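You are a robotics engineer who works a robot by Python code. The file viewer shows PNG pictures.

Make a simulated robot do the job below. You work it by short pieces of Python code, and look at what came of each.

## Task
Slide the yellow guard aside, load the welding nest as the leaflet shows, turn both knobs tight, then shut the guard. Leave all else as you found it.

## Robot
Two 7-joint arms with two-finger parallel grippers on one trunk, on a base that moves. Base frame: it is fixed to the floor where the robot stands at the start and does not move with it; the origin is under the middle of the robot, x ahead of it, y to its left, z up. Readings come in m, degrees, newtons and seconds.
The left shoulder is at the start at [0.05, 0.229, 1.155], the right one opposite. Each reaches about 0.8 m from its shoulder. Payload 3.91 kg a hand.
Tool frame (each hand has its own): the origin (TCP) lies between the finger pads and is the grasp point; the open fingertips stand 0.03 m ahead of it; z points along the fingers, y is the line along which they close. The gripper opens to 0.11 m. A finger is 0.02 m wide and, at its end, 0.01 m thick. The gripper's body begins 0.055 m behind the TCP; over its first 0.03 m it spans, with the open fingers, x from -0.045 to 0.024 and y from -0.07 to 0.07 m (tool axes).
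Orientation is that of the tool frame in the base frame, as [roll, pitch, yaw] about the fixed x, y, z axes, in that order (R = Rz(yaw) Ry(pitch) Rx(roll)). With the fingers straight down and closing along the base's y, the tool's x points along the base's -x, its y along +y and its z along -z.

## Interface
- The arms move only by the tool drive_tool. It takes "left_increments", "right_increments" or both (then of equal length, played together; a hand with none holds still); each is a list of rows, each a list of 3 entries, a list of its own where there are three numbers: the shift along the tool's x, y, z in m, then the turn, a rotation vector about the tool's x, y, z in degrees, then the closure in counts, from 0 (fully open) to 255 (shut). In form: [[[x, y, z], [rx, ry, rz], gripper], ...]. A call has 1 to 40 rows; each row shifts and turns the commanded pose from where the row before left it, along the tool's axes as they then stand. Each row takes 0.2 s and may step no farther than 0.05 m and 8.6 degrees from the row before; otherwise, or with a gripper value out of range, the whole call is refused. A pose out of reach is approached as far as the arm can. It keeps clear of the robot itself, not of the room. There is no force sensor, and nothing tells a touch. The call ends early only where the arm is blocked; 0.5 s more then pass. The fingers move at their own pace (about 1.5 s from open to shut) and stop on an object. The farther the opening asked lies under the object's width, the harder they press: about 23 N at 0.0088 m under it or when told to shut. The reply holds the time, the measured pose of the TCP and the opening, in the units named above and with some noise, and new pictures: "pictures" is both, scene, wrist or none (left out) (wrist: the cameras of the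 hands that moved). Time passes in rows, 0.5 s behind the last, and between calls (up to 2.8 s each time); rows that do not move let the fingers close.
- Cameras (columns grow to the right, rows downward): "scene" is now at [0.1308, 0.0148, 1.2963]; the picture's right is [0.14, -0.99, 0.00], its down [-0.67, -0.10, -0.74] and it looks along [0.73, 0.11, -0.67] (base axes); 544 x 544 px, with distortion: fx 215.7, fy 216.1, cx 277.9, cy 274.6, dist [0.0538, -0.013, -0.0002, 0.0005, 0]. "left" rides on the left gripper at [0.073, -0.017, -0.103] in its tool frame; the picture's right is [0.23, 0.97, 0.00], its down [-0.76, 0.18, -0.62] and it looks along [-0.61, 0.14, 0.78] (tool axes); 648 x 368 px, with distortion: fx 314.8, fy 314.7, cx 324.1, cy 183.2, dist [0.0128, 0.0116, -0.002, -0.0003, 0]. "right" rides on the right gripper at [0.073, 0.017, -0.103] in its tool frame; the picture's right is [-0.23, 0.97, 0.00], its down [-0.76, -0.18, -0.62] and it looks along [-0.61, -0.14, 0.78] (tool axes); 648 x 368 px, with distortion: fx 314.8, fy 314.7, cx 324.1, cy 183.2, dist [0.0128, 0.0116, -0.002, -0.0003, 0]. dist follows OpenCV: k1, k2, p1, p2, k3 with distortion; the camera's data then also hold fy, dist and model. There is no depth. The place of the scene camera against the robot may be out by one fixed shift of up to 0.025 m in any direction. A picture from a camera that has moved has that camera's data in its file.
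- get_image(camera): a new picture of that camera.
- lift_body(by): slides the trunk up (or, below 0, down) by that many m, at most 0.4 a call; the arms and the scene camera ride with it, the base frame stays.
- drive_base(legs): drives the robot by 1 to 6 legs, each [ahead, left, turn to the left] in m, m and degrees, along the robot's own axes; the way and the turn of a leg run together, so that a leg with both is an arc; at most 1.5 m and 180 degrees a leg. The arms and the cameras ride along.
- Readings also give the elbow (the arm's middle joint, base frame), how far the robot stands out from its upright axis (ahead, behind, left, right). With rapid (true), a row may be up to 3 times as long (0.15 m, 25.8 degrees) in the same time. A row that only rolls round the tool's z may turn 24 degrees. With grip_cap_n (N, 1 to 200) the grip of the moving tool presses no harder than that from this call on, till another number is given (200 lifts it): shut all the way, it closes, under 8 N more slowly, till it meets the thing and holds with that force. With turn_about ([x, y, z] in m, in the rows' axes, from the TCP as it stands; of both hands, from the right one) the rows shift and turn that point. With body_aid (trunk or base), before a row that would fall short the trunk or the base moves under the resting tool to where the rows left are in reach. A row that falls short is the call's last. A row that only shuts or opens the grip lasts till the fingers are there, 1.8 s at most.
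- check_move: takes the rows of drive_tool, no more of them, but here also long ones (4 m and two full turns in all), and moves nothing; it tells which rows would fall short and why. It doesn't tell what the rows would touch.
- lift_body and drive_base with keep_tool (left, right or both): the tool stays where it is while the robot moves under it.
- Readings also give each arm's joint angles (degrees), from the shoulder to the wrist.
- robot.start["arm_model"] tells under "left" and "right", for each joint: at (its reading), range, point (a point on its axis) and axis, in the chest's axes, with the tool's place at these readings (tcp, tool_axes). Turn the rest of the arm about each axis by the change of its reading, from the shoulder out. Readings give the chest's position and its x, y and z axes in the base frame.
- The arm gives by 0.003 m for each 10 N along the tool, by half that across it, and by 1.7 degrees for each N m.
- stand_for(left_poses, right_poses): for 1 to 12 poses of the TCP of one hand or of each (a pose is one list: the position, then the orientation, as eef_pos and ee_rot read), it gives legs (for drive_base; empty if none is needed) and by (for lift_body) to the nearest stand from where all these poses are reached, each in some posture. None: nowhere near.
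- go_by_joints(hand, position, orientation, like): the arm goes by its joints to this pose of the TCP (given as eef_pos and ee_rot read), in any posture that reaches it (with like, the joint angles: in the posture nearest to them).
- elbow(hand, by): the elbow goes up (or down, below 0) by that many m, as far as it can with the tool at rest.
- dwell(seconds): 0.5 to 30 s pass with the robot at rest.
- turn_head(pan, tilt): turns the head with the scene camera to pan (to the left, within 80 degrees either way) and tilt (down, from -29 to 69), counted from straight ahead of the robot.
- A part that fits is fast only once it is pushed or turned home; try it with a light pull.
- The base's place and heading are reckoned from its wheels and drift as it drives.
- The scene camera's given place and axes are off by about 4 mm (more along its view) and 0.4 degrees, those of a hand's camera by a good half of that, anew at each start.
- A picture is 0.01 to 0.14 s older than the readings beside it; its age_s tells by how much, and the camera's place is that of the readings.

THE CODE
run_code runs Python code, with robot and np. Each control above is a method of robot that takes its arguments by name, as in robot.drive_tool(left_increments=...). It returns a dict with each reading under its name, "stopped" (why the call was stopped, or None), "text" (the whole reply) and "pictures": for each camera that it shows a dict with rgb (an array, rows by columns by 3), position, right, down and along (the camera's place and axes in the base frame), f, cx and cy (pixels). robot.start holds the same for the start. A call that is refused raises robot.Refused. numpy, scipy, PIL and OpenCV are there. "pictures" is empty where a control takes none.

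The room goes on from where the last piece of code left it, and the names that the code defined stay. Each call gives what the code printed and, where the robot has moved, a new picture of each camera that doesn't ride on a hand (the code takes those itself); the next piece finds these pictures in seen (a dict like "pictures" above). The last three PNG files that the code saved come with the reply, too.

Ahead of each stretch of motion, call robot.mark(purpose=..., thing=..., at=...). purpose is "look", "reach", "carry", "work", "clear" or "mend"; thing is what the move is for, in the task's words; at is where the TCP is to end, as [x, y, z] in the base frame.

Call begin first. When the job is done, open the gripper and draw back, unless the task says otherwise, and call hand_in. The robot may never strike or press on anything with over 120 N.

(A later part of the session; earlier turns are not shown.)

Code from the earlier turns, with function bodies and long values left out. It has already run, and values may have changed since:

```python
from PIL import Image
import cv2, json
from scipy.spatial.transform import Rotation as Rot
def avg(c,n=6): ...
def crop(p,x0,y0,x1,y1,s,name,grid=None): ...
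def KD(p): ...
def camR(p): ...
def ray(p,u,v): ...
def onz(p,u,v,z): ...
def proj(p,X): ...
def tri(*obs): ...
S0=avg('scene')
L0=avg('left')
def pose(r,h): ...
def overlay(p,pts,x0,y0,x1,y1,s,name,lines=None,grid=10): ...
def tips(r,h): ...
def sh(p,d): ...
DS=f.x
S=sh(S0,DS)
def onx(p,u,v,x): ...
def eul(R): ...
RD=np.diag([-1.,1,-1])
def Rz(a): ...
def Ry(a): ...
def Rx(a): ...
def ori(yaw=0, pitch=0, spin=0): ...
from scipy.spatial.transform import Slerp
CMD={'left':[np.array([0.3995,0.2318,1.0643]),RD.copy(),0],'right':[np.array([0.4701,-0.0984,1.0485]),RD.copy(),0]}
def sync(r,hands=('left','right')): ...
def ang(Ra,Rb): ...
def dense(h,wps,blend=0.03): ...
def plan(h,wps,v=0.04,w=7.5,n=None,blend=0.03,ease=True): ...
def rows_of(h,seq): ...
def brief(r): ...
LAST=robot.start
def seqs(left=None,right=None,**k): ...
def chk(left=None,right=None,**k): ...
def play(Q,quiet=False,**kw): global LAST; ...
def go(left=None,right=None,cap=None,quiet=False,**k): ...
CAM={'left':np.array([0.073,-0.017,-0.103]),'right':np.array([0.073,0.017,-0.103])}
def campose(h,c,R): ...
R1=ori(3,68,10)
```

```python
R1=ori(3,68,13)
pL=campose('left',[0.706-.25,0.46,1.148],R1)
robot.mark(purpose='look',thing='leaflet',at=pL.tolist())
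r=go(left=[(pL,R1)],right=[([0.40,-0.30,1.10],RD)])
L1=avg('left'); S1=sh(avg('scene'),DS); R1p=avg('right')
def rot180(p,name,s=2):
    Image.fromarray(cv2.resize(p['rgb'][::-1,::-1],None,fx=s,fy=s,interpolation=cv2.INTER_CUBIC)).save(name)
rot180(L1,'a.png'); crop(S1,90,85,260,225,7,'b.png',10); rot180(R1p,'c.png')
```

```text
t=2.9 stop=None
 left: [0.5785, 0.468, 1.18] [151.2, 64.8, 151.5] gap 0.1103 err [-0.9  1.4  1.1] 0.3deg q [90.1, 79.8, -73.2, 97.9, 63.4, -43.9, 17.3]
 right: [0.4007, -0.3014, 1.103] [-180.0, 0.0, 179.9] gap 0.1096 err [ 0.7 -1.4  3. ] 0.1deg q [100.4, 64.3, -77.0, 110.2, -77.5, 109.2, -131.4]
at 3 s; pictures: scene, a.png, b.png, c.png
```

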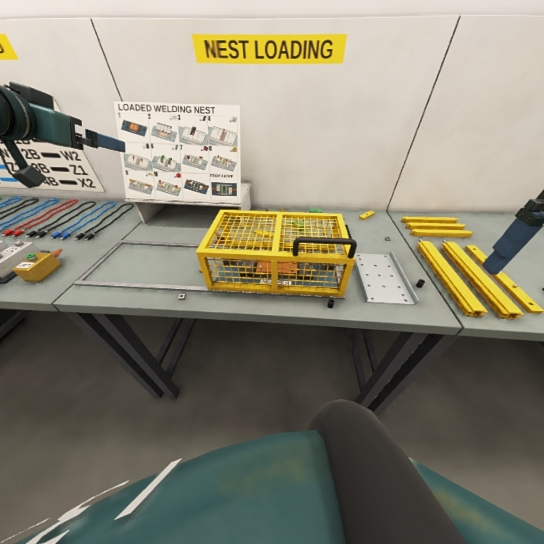

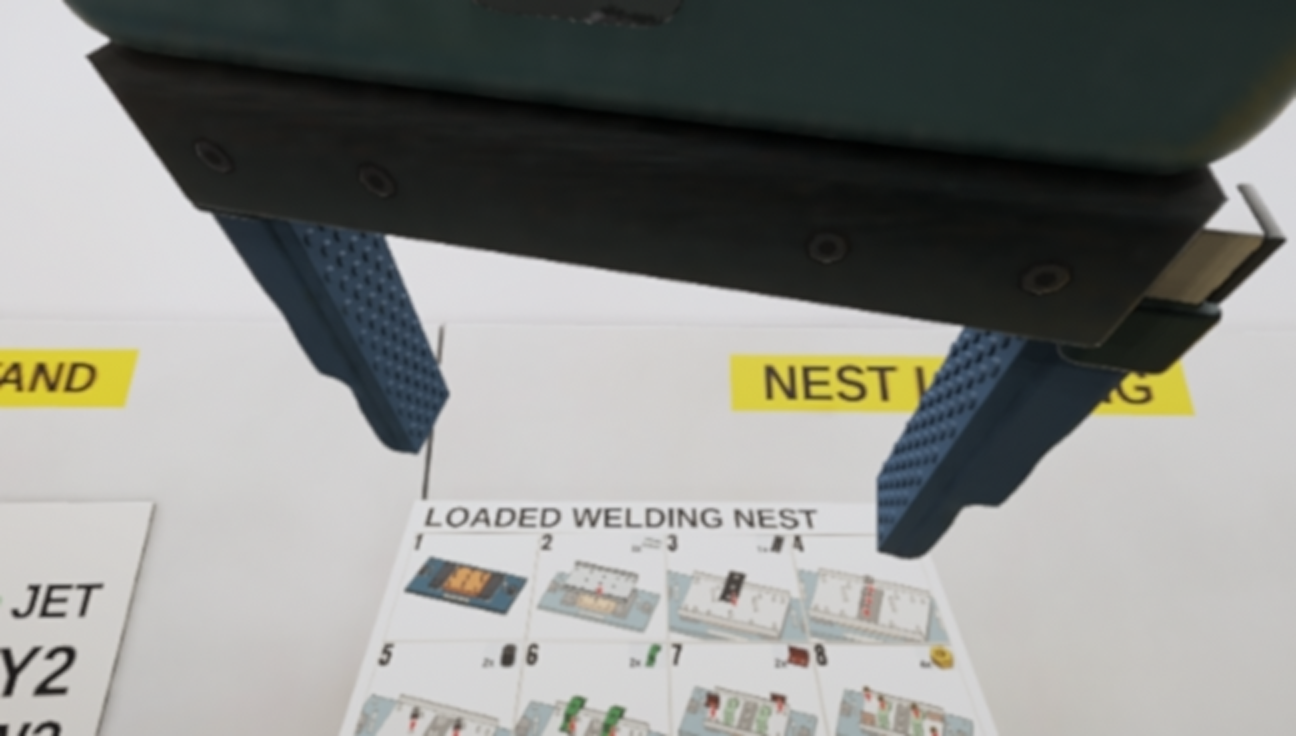

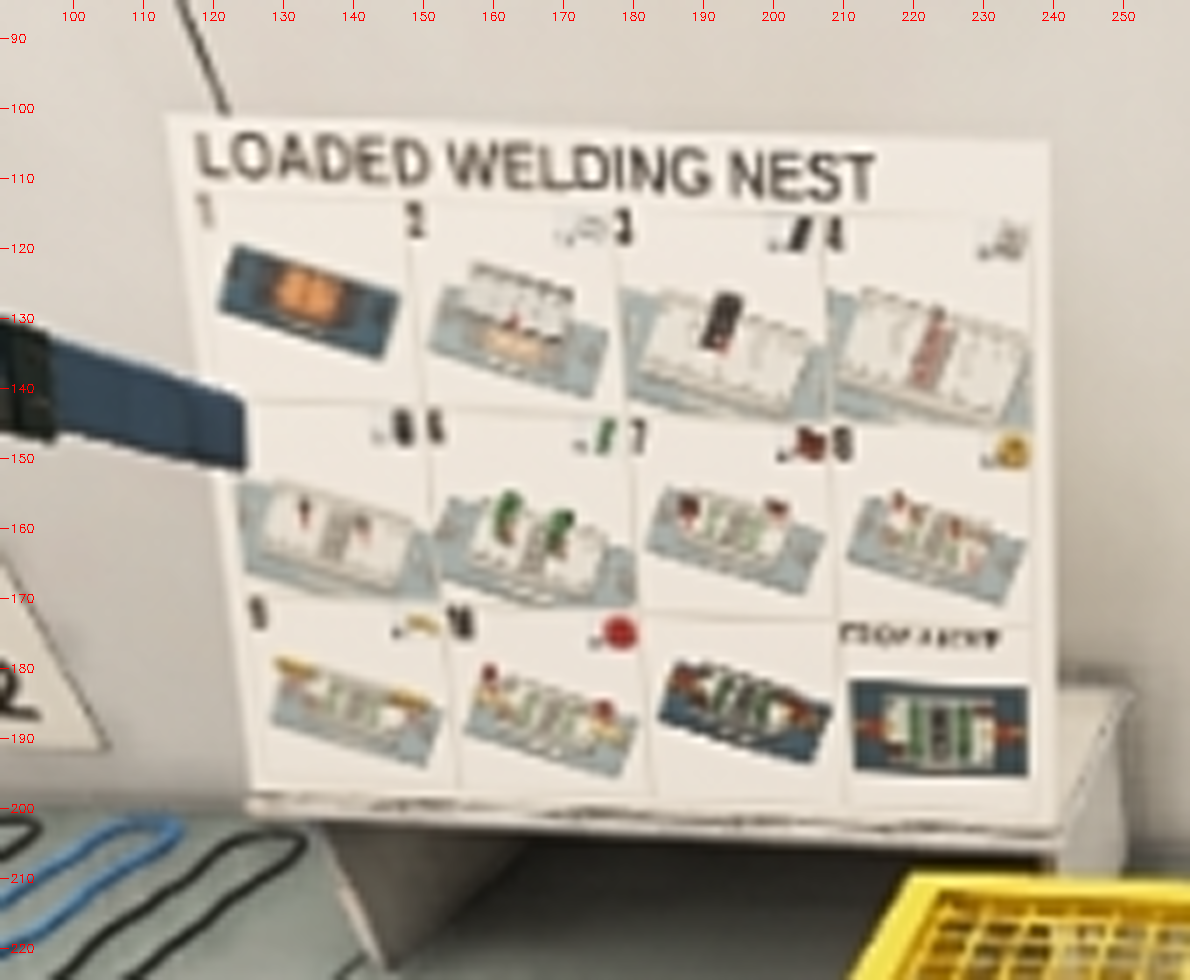

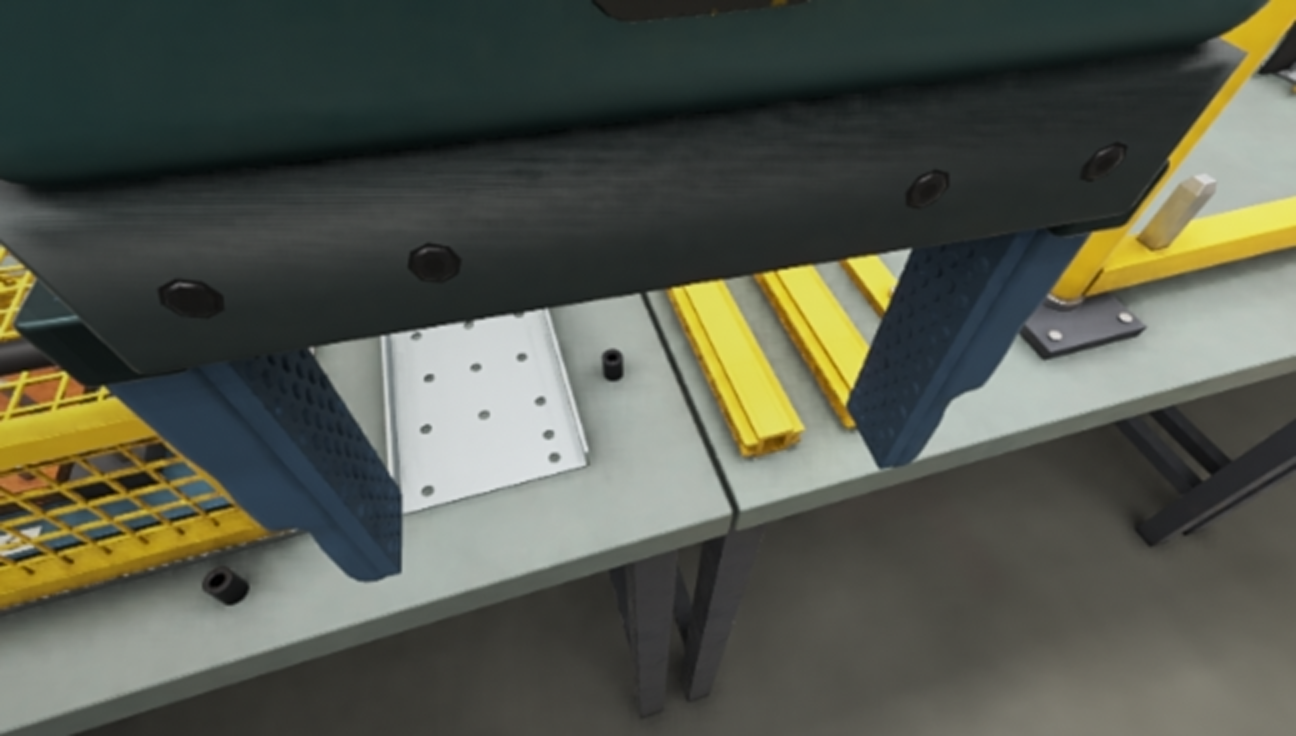

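```python
def u180(x,y,s=2): return (647-((x+.5)/s-.5),367-((y+.5)/s-.5))
print(tri((S1,113.3,101),(L1,*u180(415,500))))
print(tri((S1,178.3,144.8),(L1,*u180(668,642))))
print(tri((S1,234,149),(L1,*u180(941,657))))
print(robot.dwell.__doc__)
r=robot.get_image(camera='left'); print(r['text'])
print(LAST['text'])
```

```text
(array([0.9619, 0.6751, 1.1945]), [0.0033, 0.0033])
(array([0.9182, 0.4697, 1.094 ]), [0.0001, 0.0001])
(array([0.9386, 0.2835, 1.0855]), [0.0002, 0.0002])
None
taken
clock: 2.9
left_eef_pos: [0.5785, 0.468, 1.18]
left_ee_rot: [151.2, 64.8, 151.5]
left_finger_gap: 0.1103
left_joint angles: [90.1, 79.8, -73.2, 97.9, 63.4, -43.9, 17.3]
left_elbow: [0.1249, 0.5339, 1.1656]
right_eef_pos: [0.4007, -0.3014, 1.103]
right_ee_rot: [-180.0, 0.0, 179.9]
right_finger_gap: 0.1096
right_joint angles: [100.4, 64.3, -77.0, 110.2, -77.5, 109.2, -131.4]
right_elbow: [0.1977, -0.5014, 1.1904]
left joints allow a turn about the tool's z of: [190.0, -150.0]
right joints allow a turn about the tool's z of: [300.0, -40.0]
trunk travel left (down, up): [-0.375, 0.128]
robot x, y, heading: [-0.0048, -0.0002, -0.0]
stands out: [0.612, 0.295, 0.588, 0.566]
chest position: [-0.0002, -0.0008, 1.1562]
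chest axes: [[1.0, 0.0, 0.0001], [0.0, 1.0, 0.0001], [-0.0001, -0.0001, 1.0]]
head pan, tilt: [8.3, 42.4]
at 3 s; pictures: none, as the robot has not moved
```

```python
robot.mark(purpose='look',thing='leaflet',at=[0.83,0.468,1.18])
r=robot.drive_base(legs=[[0.25,0,0]]); sync(r); LAST=r; brief(r); print(r['text'])
L2=avg('left',8); S2=sh(avg('scene'),DS); R2=avg('right')
rot180(L2,'a.png'); crop(S2,140,120,480,400,4,'b.png',20)
```

```text
t=4.5 stop=None
 left: [0.831, 0.4703, 1.178] [151.5, 64.6, 152.0] gap 0.1103 err [0. 0. 0.] 0.0deg q [90.2, 79.7, -73.2, 97.7, 63.5, -44.0, 17.2]
 right: [0.6542, -0.2995, 1.1021] [-180.0, -0.1, -179.7] gap 0.1096 err [0. 0. 0.] 0.0deg q [100.4, 64.2, -77.0, 110.1, -77.5, 109.3, -131.4]
clock: 4.5
left_eef_pos: [0.831, 0.4703, 1.178]
left_ee_rot: [151.5, 64.6, 152.0]
left_finger_gap: 0.1103
left_joint angles: [90.2, 79.7, -73.2, 97.7, 63.5, -44.0, 17.2]
left_elbow: [0.3742, 0.5295, 1.1611]
right_eef_pos: [0.6542, -0.2995, 1.1021]
right_ee_rot: [-180.0, -0.1, -179.7]
right_finger_gap: 0.1096
right_joint angles: [100.4, 64.2, -77.0, 110.1, -77.5, 109.3, -131.4]
right_elbow: [0.4522, -0.4977, 1.1866]
trunk travel left (down, up): [-0.377, 0.126]
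robot x, y, heading: [0.2469, 0.0029, 0.2]
stands out: [0.615, 0.295, 0.588, 0.566]
chest position: [0.2522, 0.0008, 1.1575]
chest axes: [[1.0, 0.0033, -0.0026], [-0.0033, 1.0, 0.0001], [0.0026, -0.0001, 1.0]]
head pan, tilt: [8.3, 42.5]
at 5 s; pictures: scene, a.png, b.png
```

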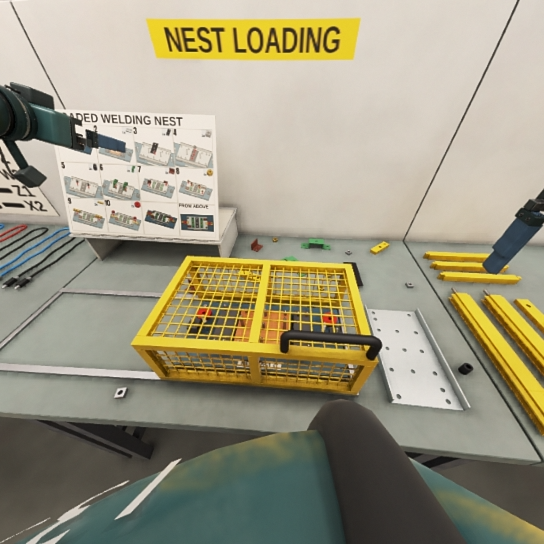

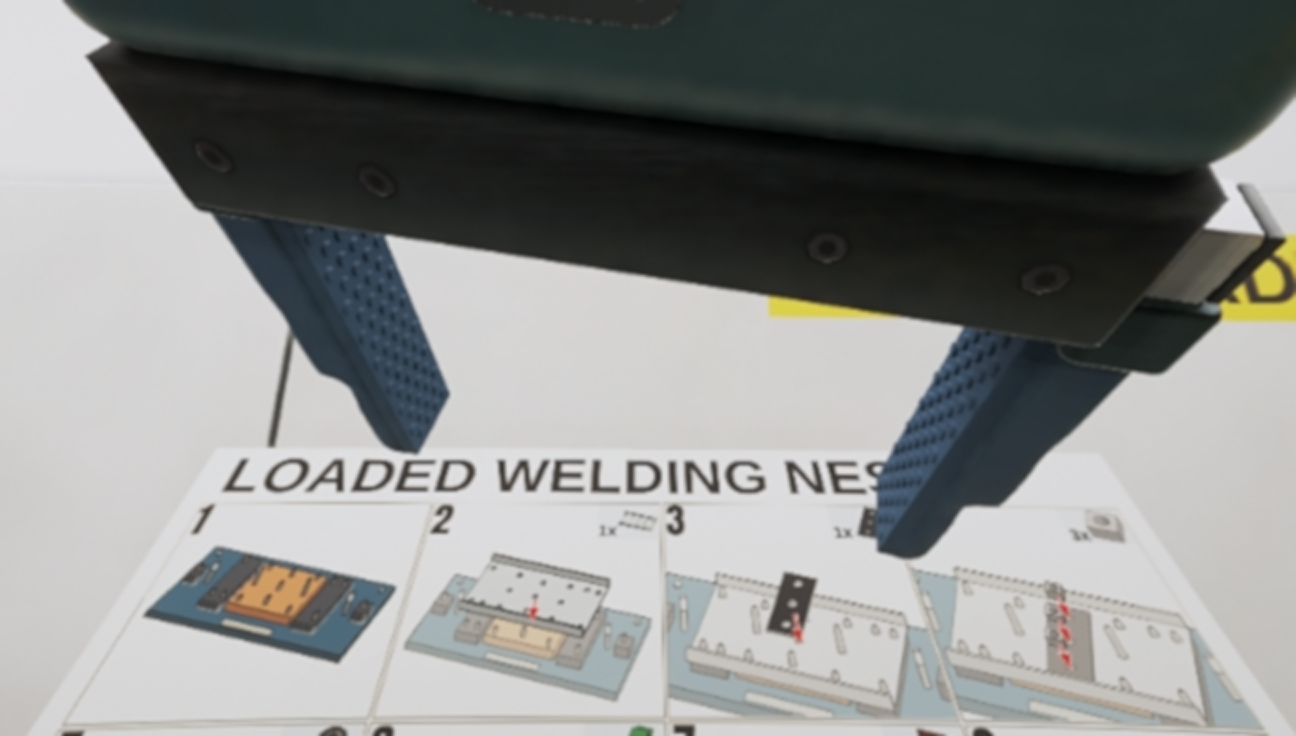

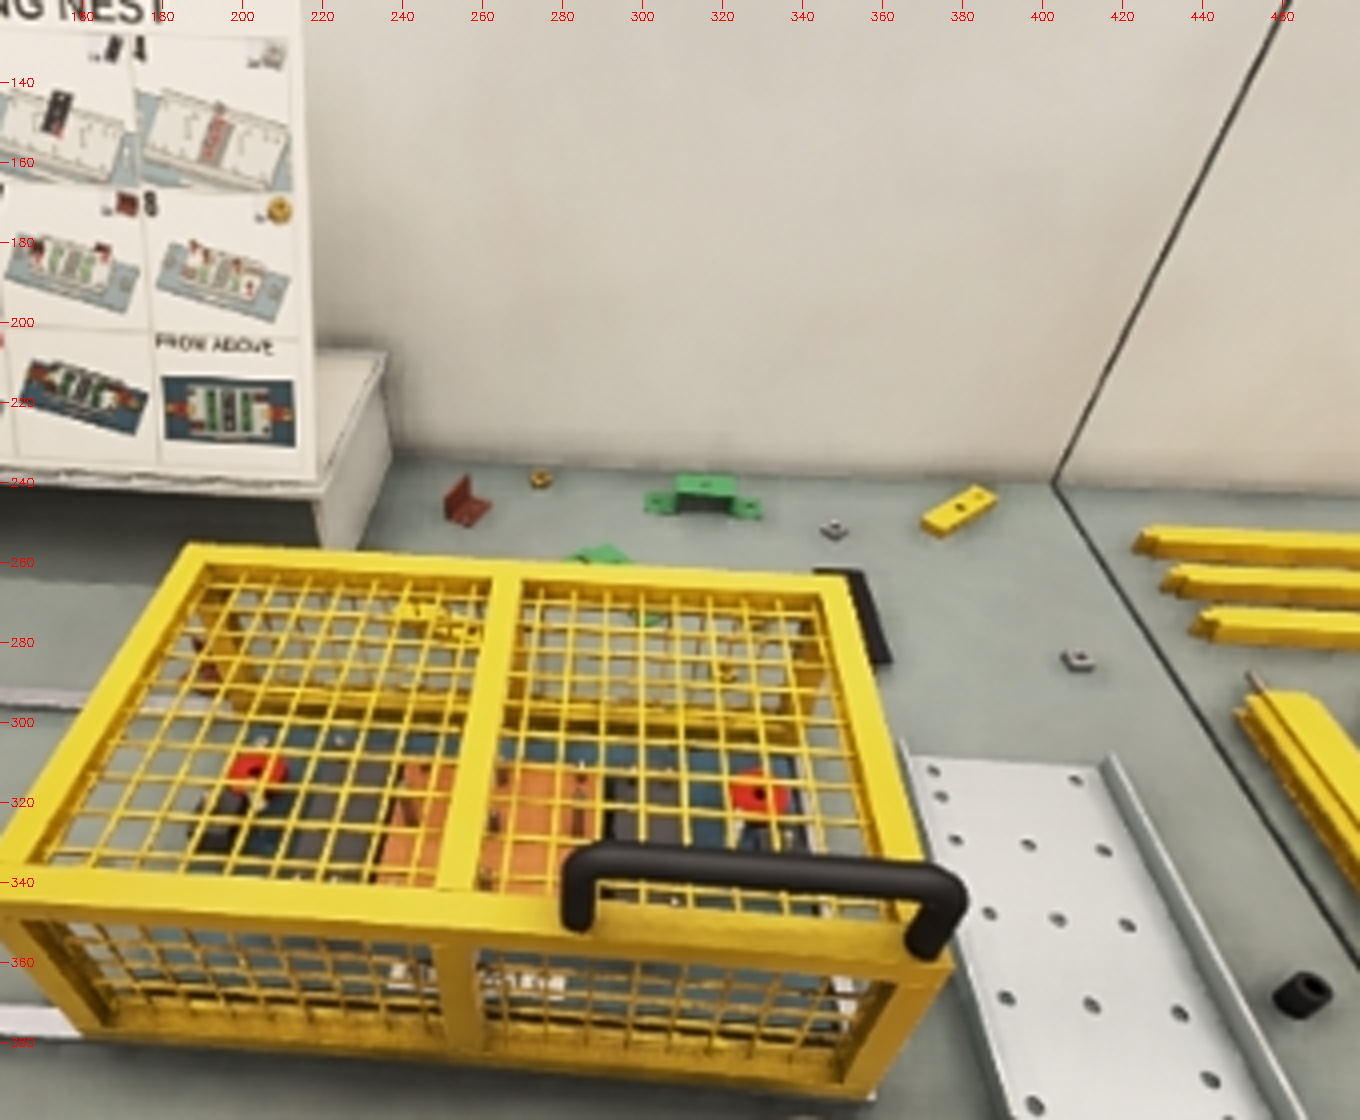

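```python
def cell(p,quad,name=None,W=900,H=800):
    # quad in 2x rotated picture coords TL,TR,BR,BL
    src=np.float32([u180(*q) for q in quad]); M=cv2.getPerspectiveTransform(src,np.float32([[0,0],[W,0],[W,H],[0,H]]))
    im=cv2.warpPerspective(p['rgb'],M,(W,H),flags=cv2.INTER_CUBIC)
    im=np.clip(im*1.0+0.8*(im*1.0-cv2.GaussianBlur(im,(0,0),6)),0,255).astype(np.uint8)
    if name: Image.fromarray(im).save(name)
    return im
R_2=ori(3,46,13); p2=campose('left',[0.705,0.46,1.12],R_2)
robot.mark(purpose='look',thing='leaflet',at=p2.tolist())
go(left=[(p2,R_2)])
L3=avg('left',8)
cell(L2,[(190,503),(665,505),(668,715),(65,725)],'a.png',1500,700)
cell(L2,[(665,505),(1120,508),(1265,725),(668,715)],'b.png',1500,700)
rot180(L3,'c.png')
```

```text
t=5.7 stop=None
 left: [0.8278, 0.4654, 1.103] [166.8, 44.4, 164.5] gap 0.1103 err [-3.2 -1.3  0.6] 0.1deg q [88.9, 73.3, -74.5, 90.0, 73.9, -61.1, 8.5]
 right: [0.6527, -0.2988, 1.1024] [-179.9, 0.1, -179.7] gap 0.1096 err [-1.5  0.7  0.3] 0.2deg q [100.4, 64.2, -76.9, 110.1, -77.5, 109.2, -131.4]
at 6 s; pictures: scene, a.png, b.png, c.png
```

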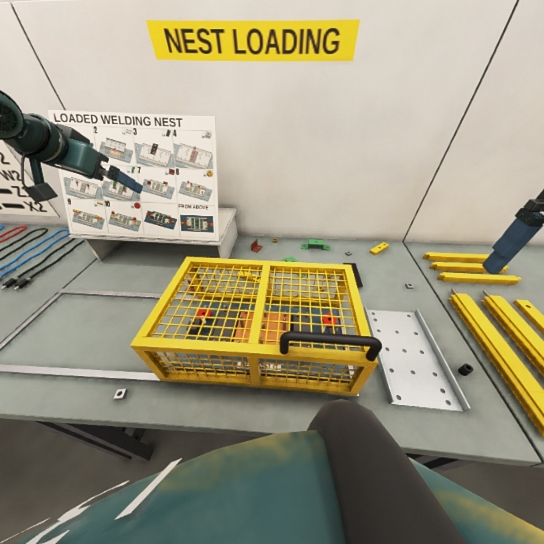

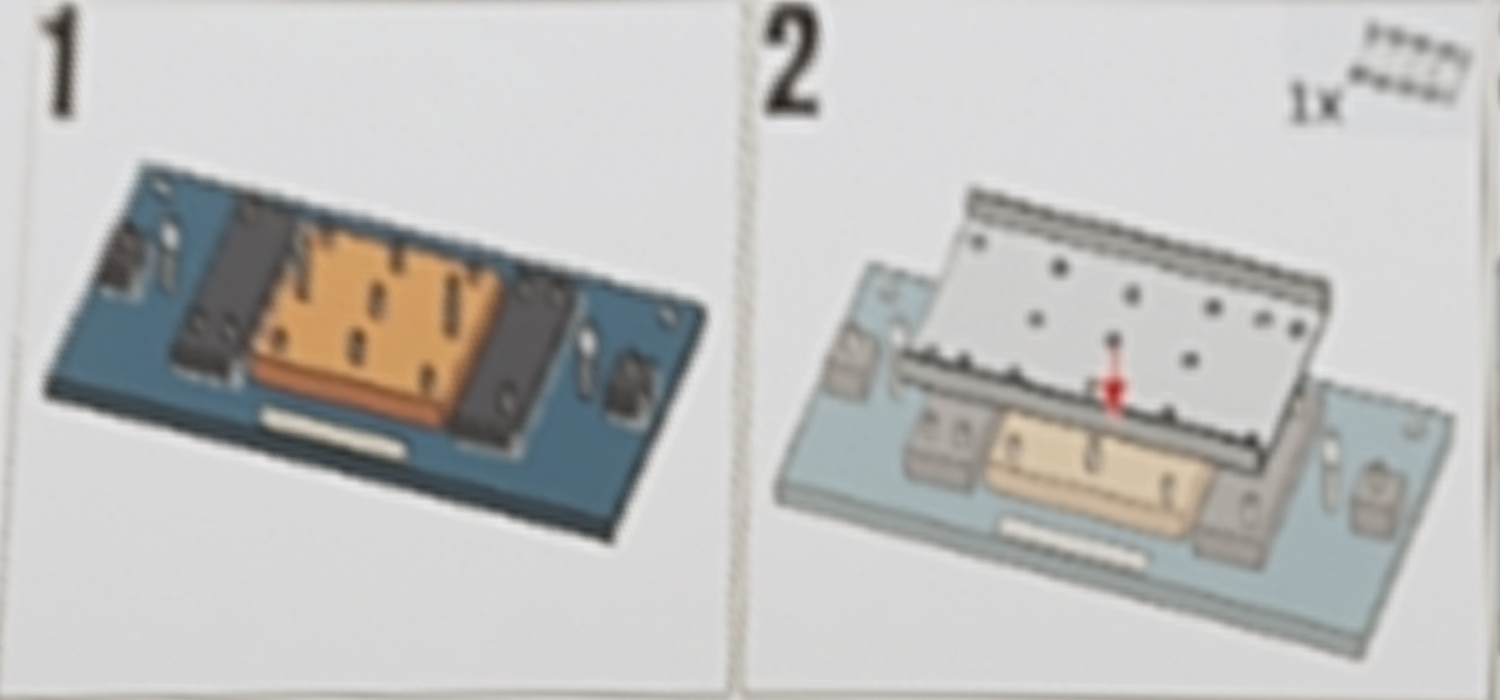

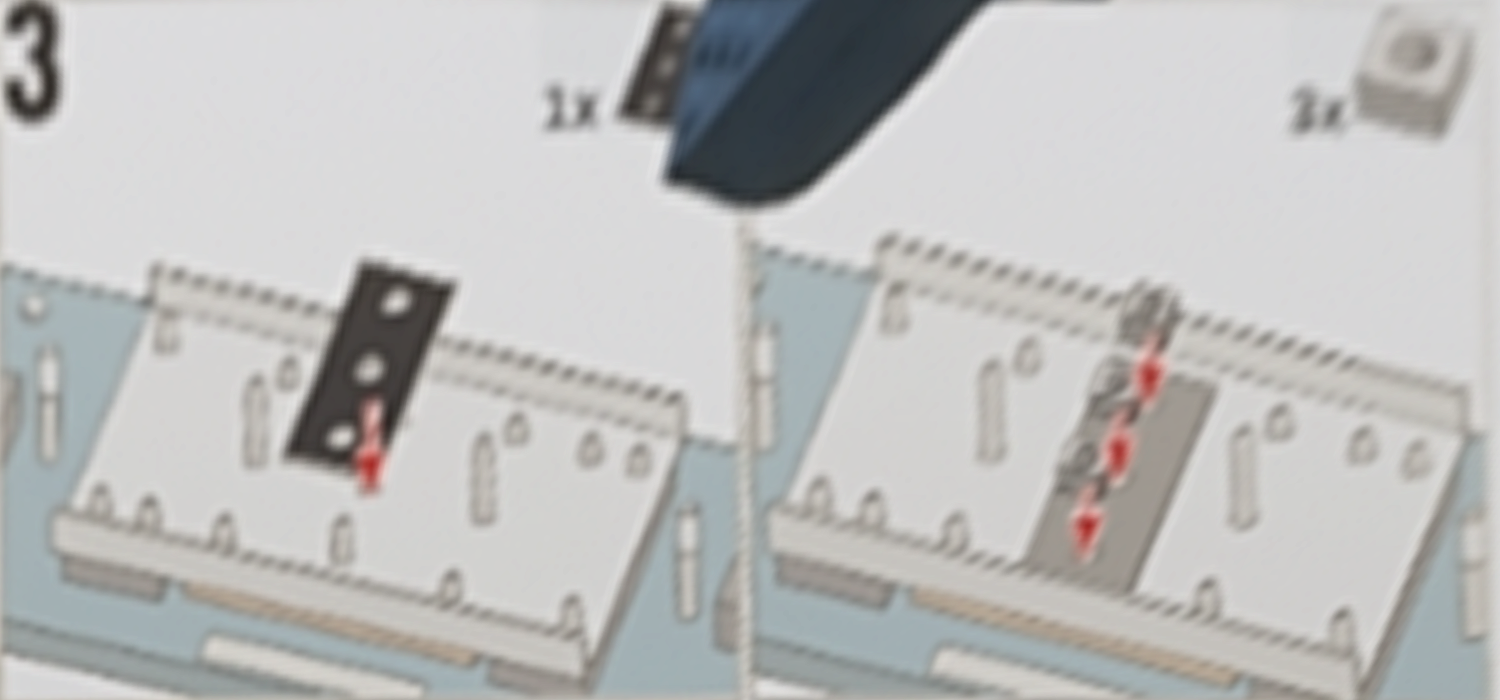

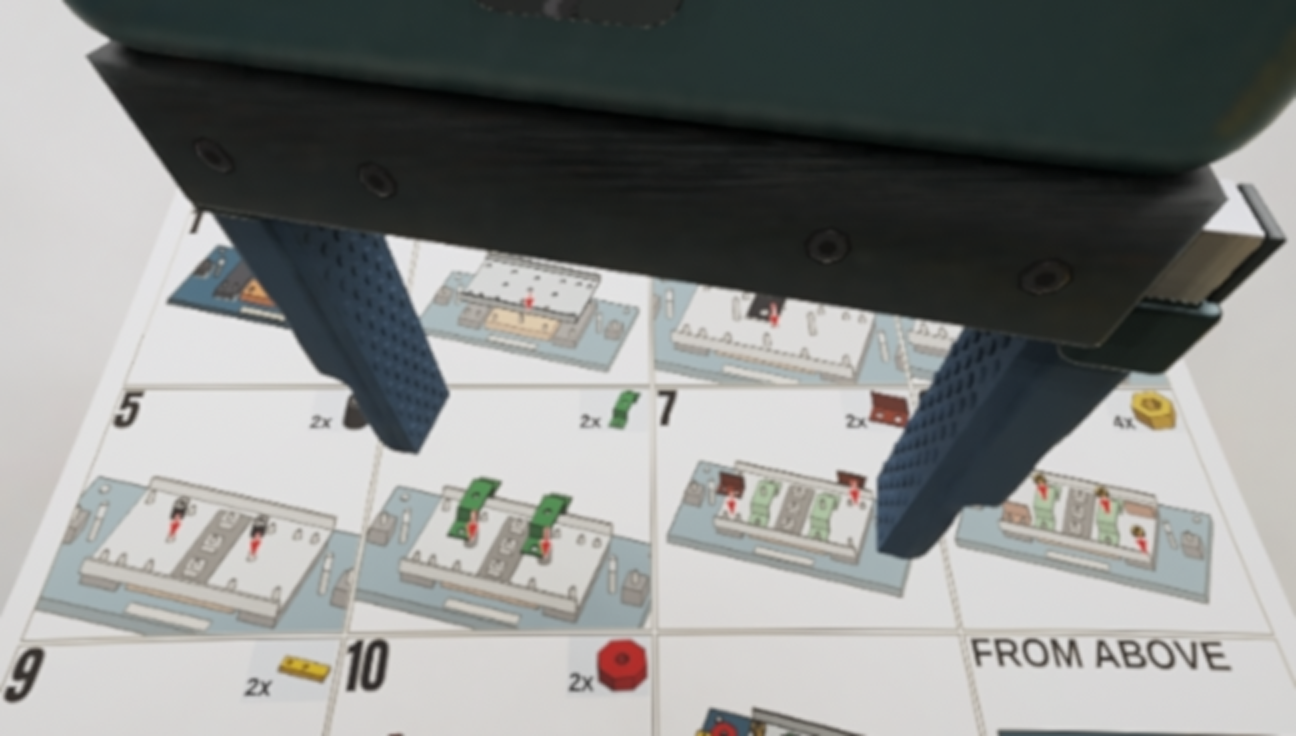

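```python
cell(L3,[(120,388),(653,388),(655,632),(22,640)],'a.png',1500,700)
cell(L3,[(653,388),(1168,388),(1275,636),(655,632)],'b.png',1500,700)
pp=[tri((S1,*a),(L3,*u180(*b))) for a,b in [((234,149),(1153,410)),((178,175),(622,664)),((150,173.7),(303,667)),((205.3,148),(888,409)),((175.8,146.7),(623,410))]]
print(pp)
print(tri((S1,125,200),(S2,70.5,236)),tri((S1,240,203),(S2,219,241.5)))
```

```text
[(array([0.9435, 0.2851, 1.0844]), [0.0002, 0.0002]), (array([0.8763, 0.4766, 1.0142]), [0.003, 0.003]), (array([0.8701, 0.5727, 1.014 ]), [0.005, 0.005]), (array([0.9334, 0.3833, 1.0851]), [0.0004, 0.0004]), (array([0.9149, 0.4787, 1.0875]), [0.0014, 0.0014])]
(array([0.8473, 0.7048, 0.9144]), [0.0025, 0.0025]) (array([0.8703, 0.261 , 0.927 ]), [0.0031, 0.0031])
at 6 s; pictures: a.png, b.png
```

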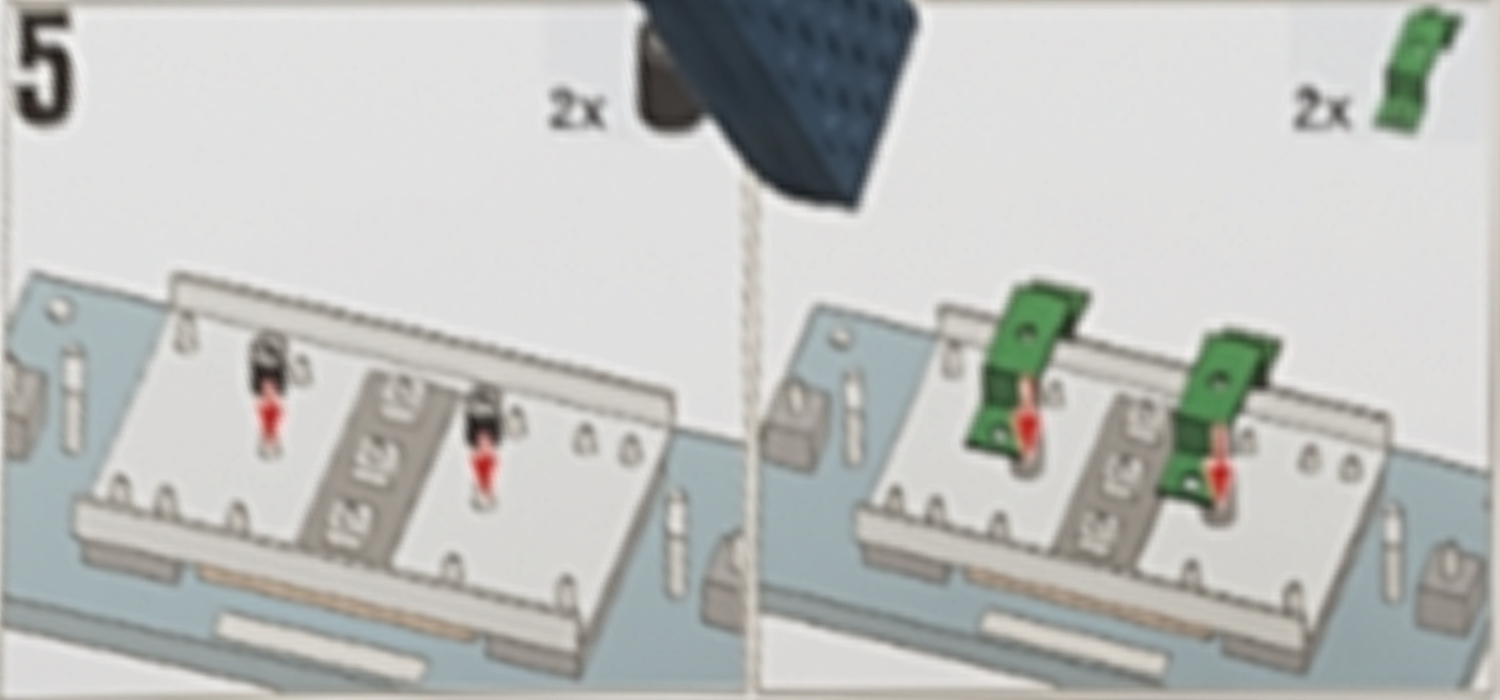

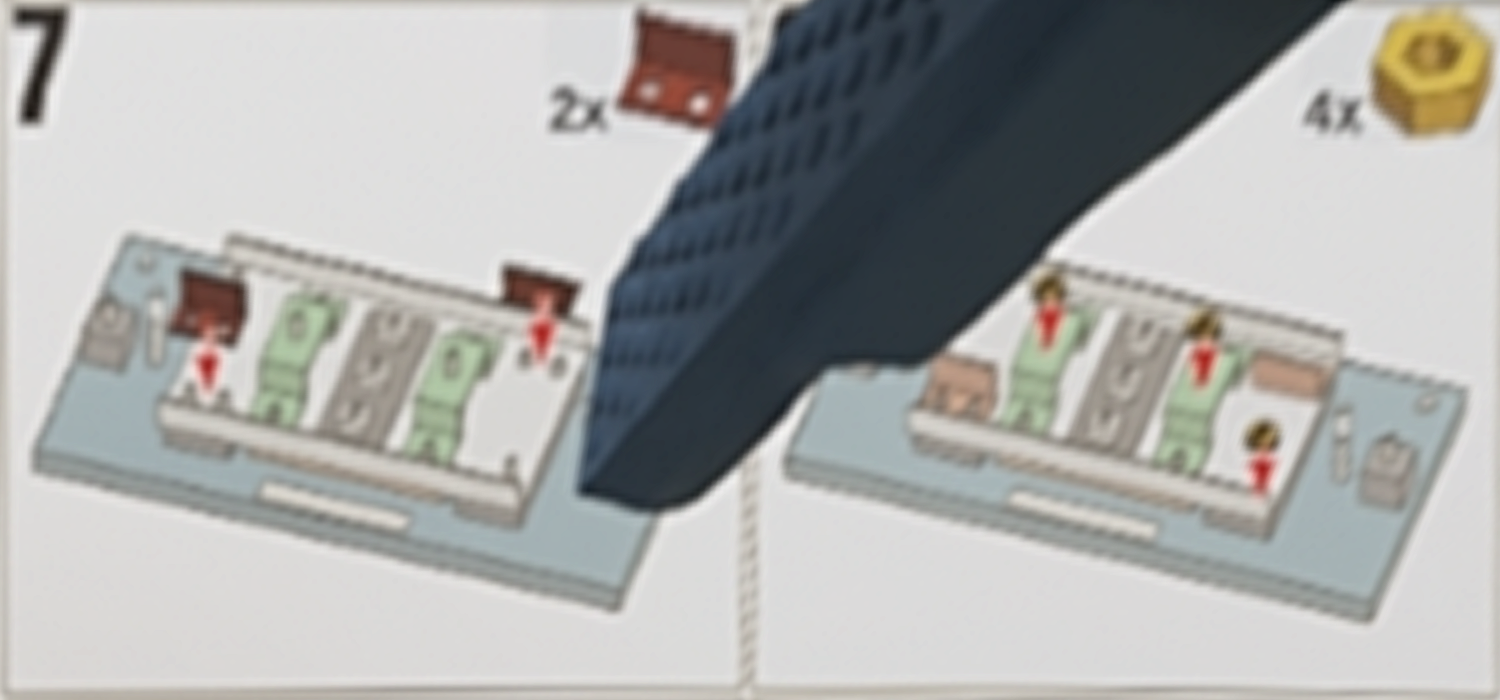

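```python
R_3=ori(3,36,13); p3=campose('left',[0.705,0.385,1.07],R_3)
robot.mark(purpose='look',thing='leaflet',at=p3.tolist())
go(left=[(p3,R_3)])
L4=avg('left',8)
rot180(L4,'c.png')
```

```text
t=7.1 stop=None
 left: [0.823, 0.391, 1.0334] [170.8, 35.1, 167.3] gap 0.1103 err [-3.  -0.5  2.7] 0.2deg q [86.0, 66.9, -79.8, 95.5, 69.5, -65.9, 21.4]
 right: [0.6526, -0.2989, 1.1024] [-179.9, 0.1, -179.7] gap 0.1096 err [-1.6  0.6  0.3] 0.2deg q [100.3, 64.3, -77.0, 110.2, -77.6, 109.1, -131.4]
at 7 s; pictures: scene, c.png
```

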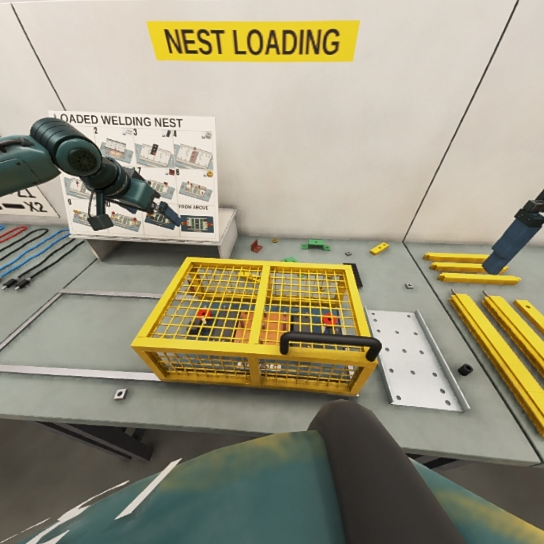

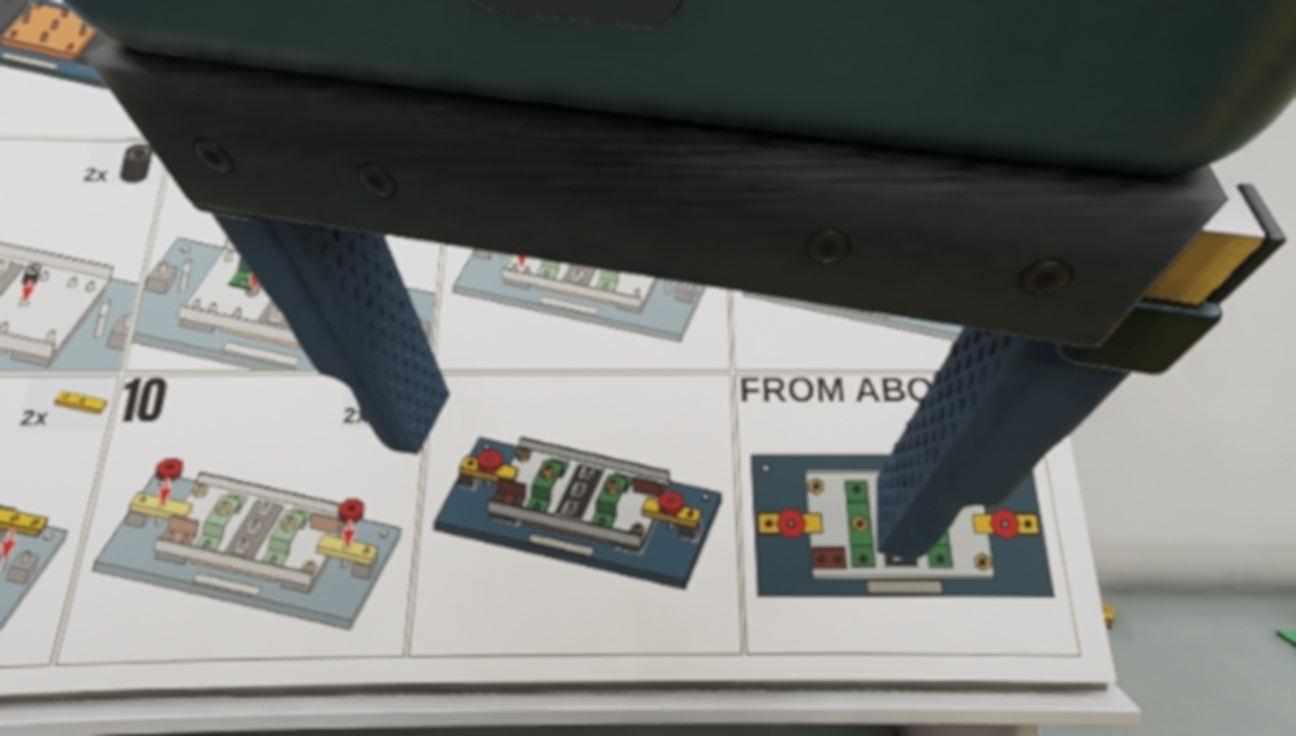

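```python
cell(L4,[(122,374),(428,374),(407,657),(55,664)],'a.png',1100,1000)
cell(L4,[(428,374),(734,372),(744,654),(407,657)],'b.png',1100,1000)
cell(L4,[(734,372),(1035,372),(1081,655),(744,654)],'c.png',1100,1000)
```

```text
at 7 s; pictures: a.png, b.png, c.png
```

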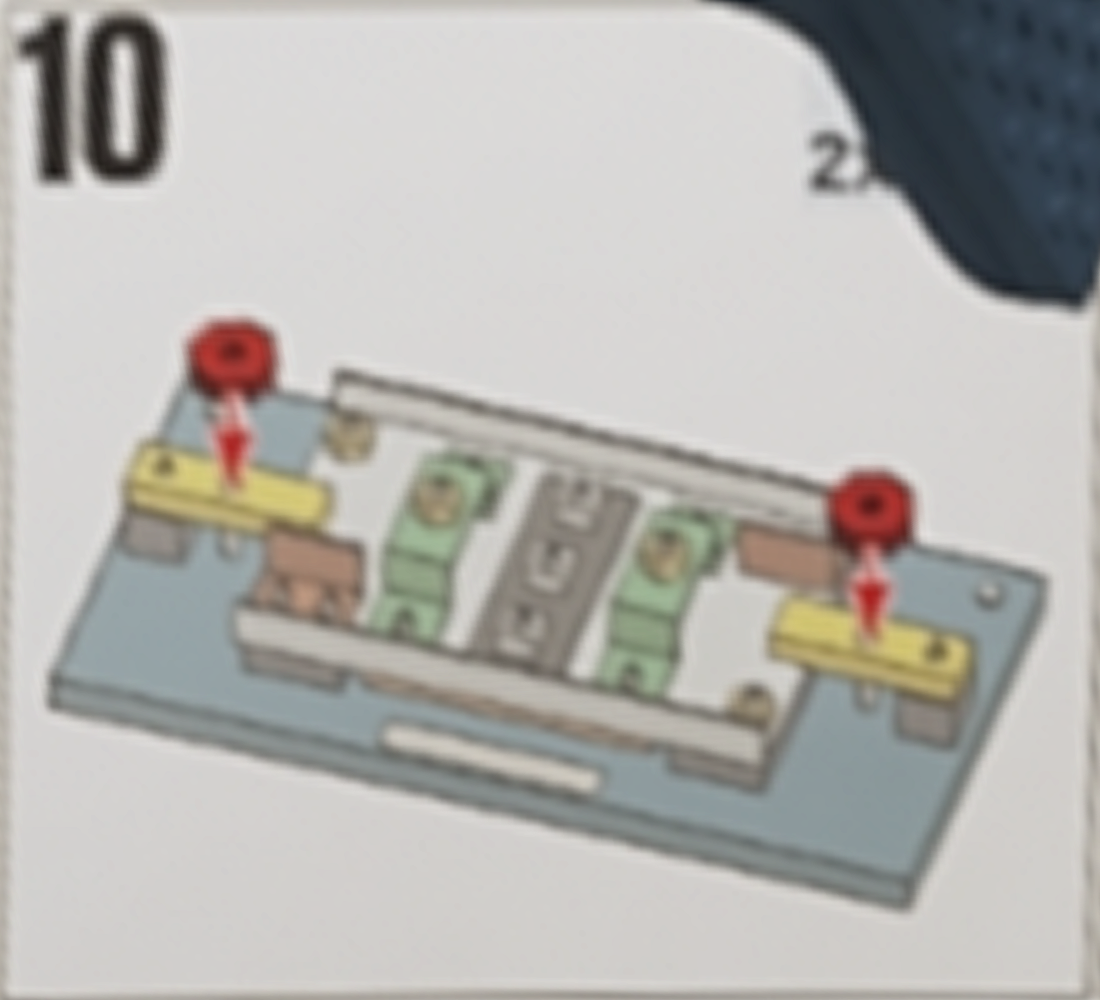

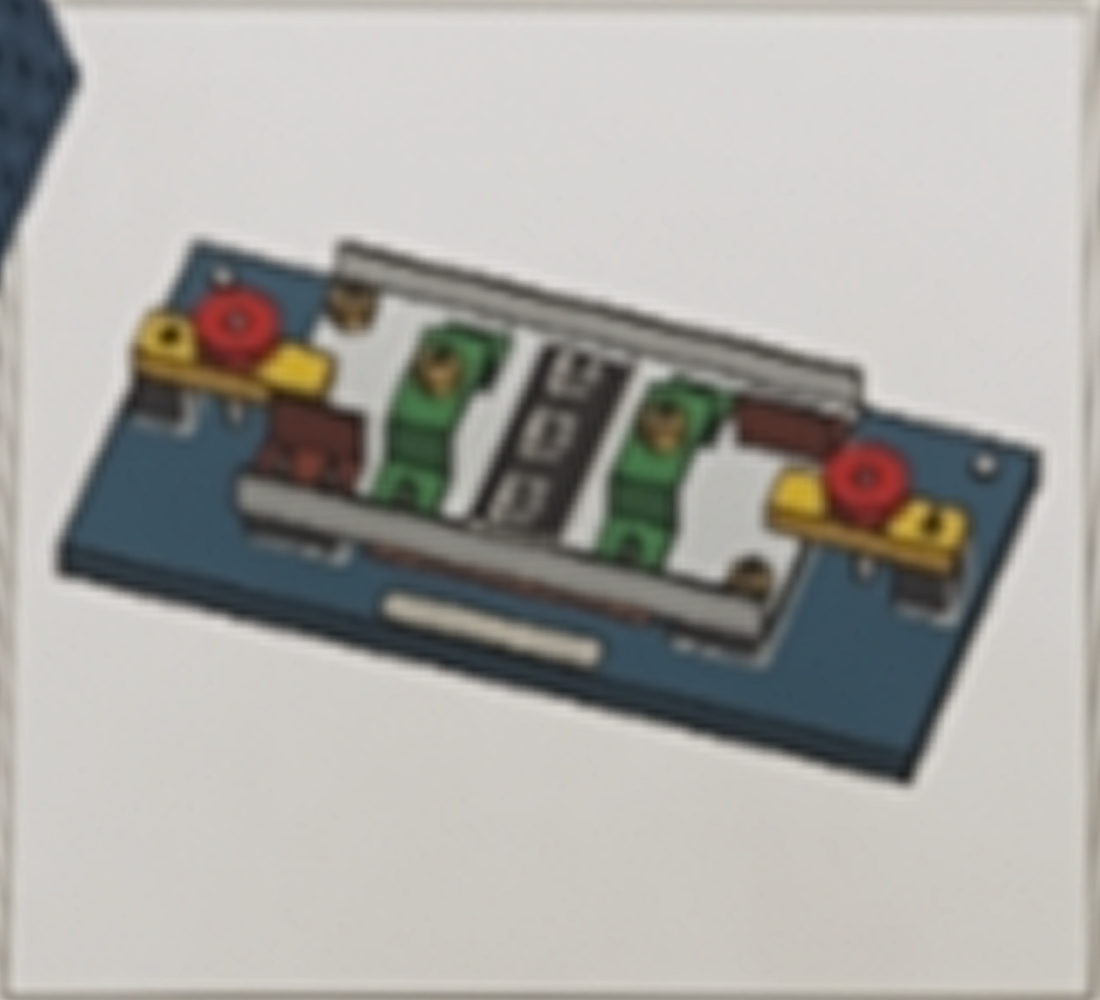

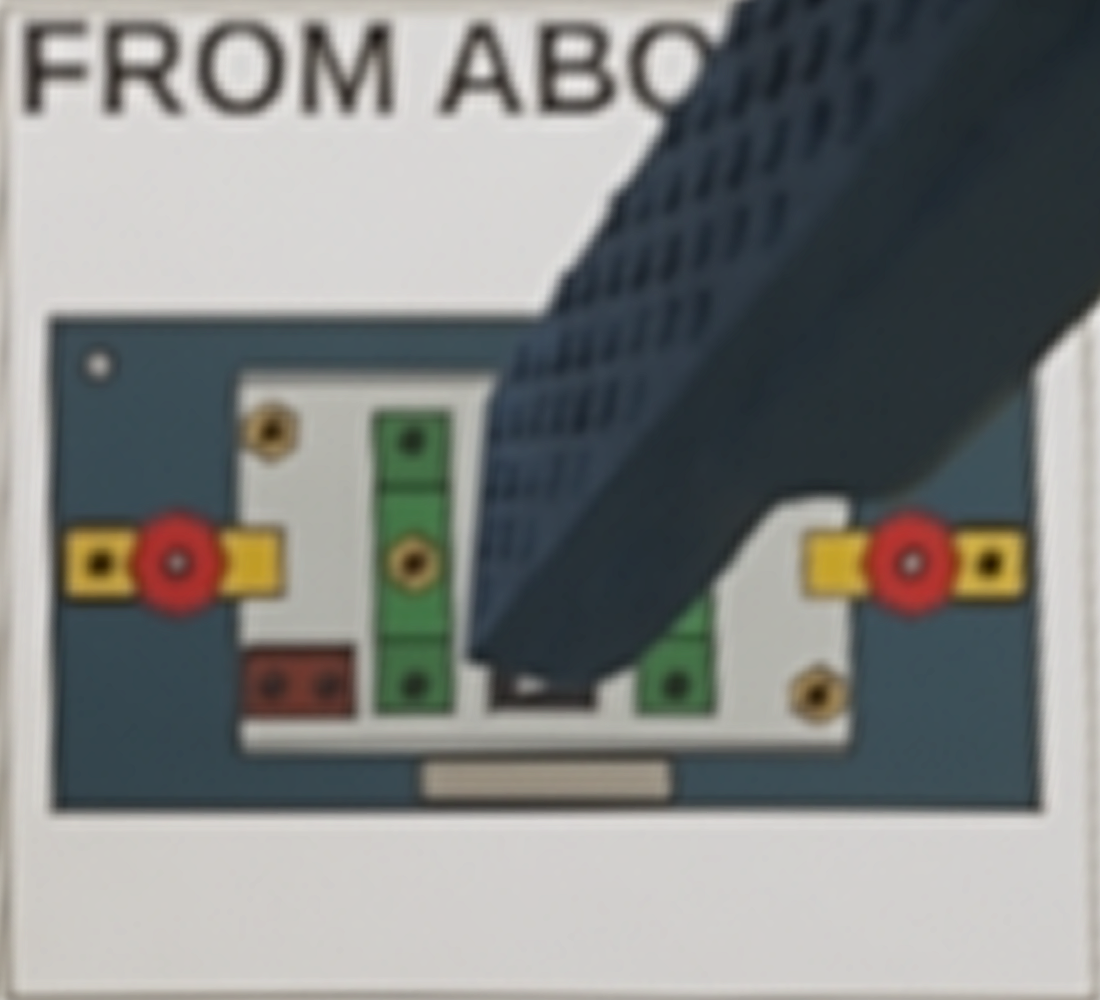

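```python
S3=sh(avg('scene',10),DS)
print('track nut',onz(L0,353,197,0.826), tri((S,200,270.3),(L0,353,197)))
crop(S3,170,225,300,320,9,'a.png',10)
crop(S3,290,225,430,320,9,'b.png',10)
crop(S3,0,240,200,430,6,'c.png',10)
```

```text
track nut [0.60761878 0.32158092 0.826     ] (array([0.593 , 0.3202, 0.8358]), [0.0058, 0.0058])
at 7 s; pictures: a.png, b.png, c.png
```

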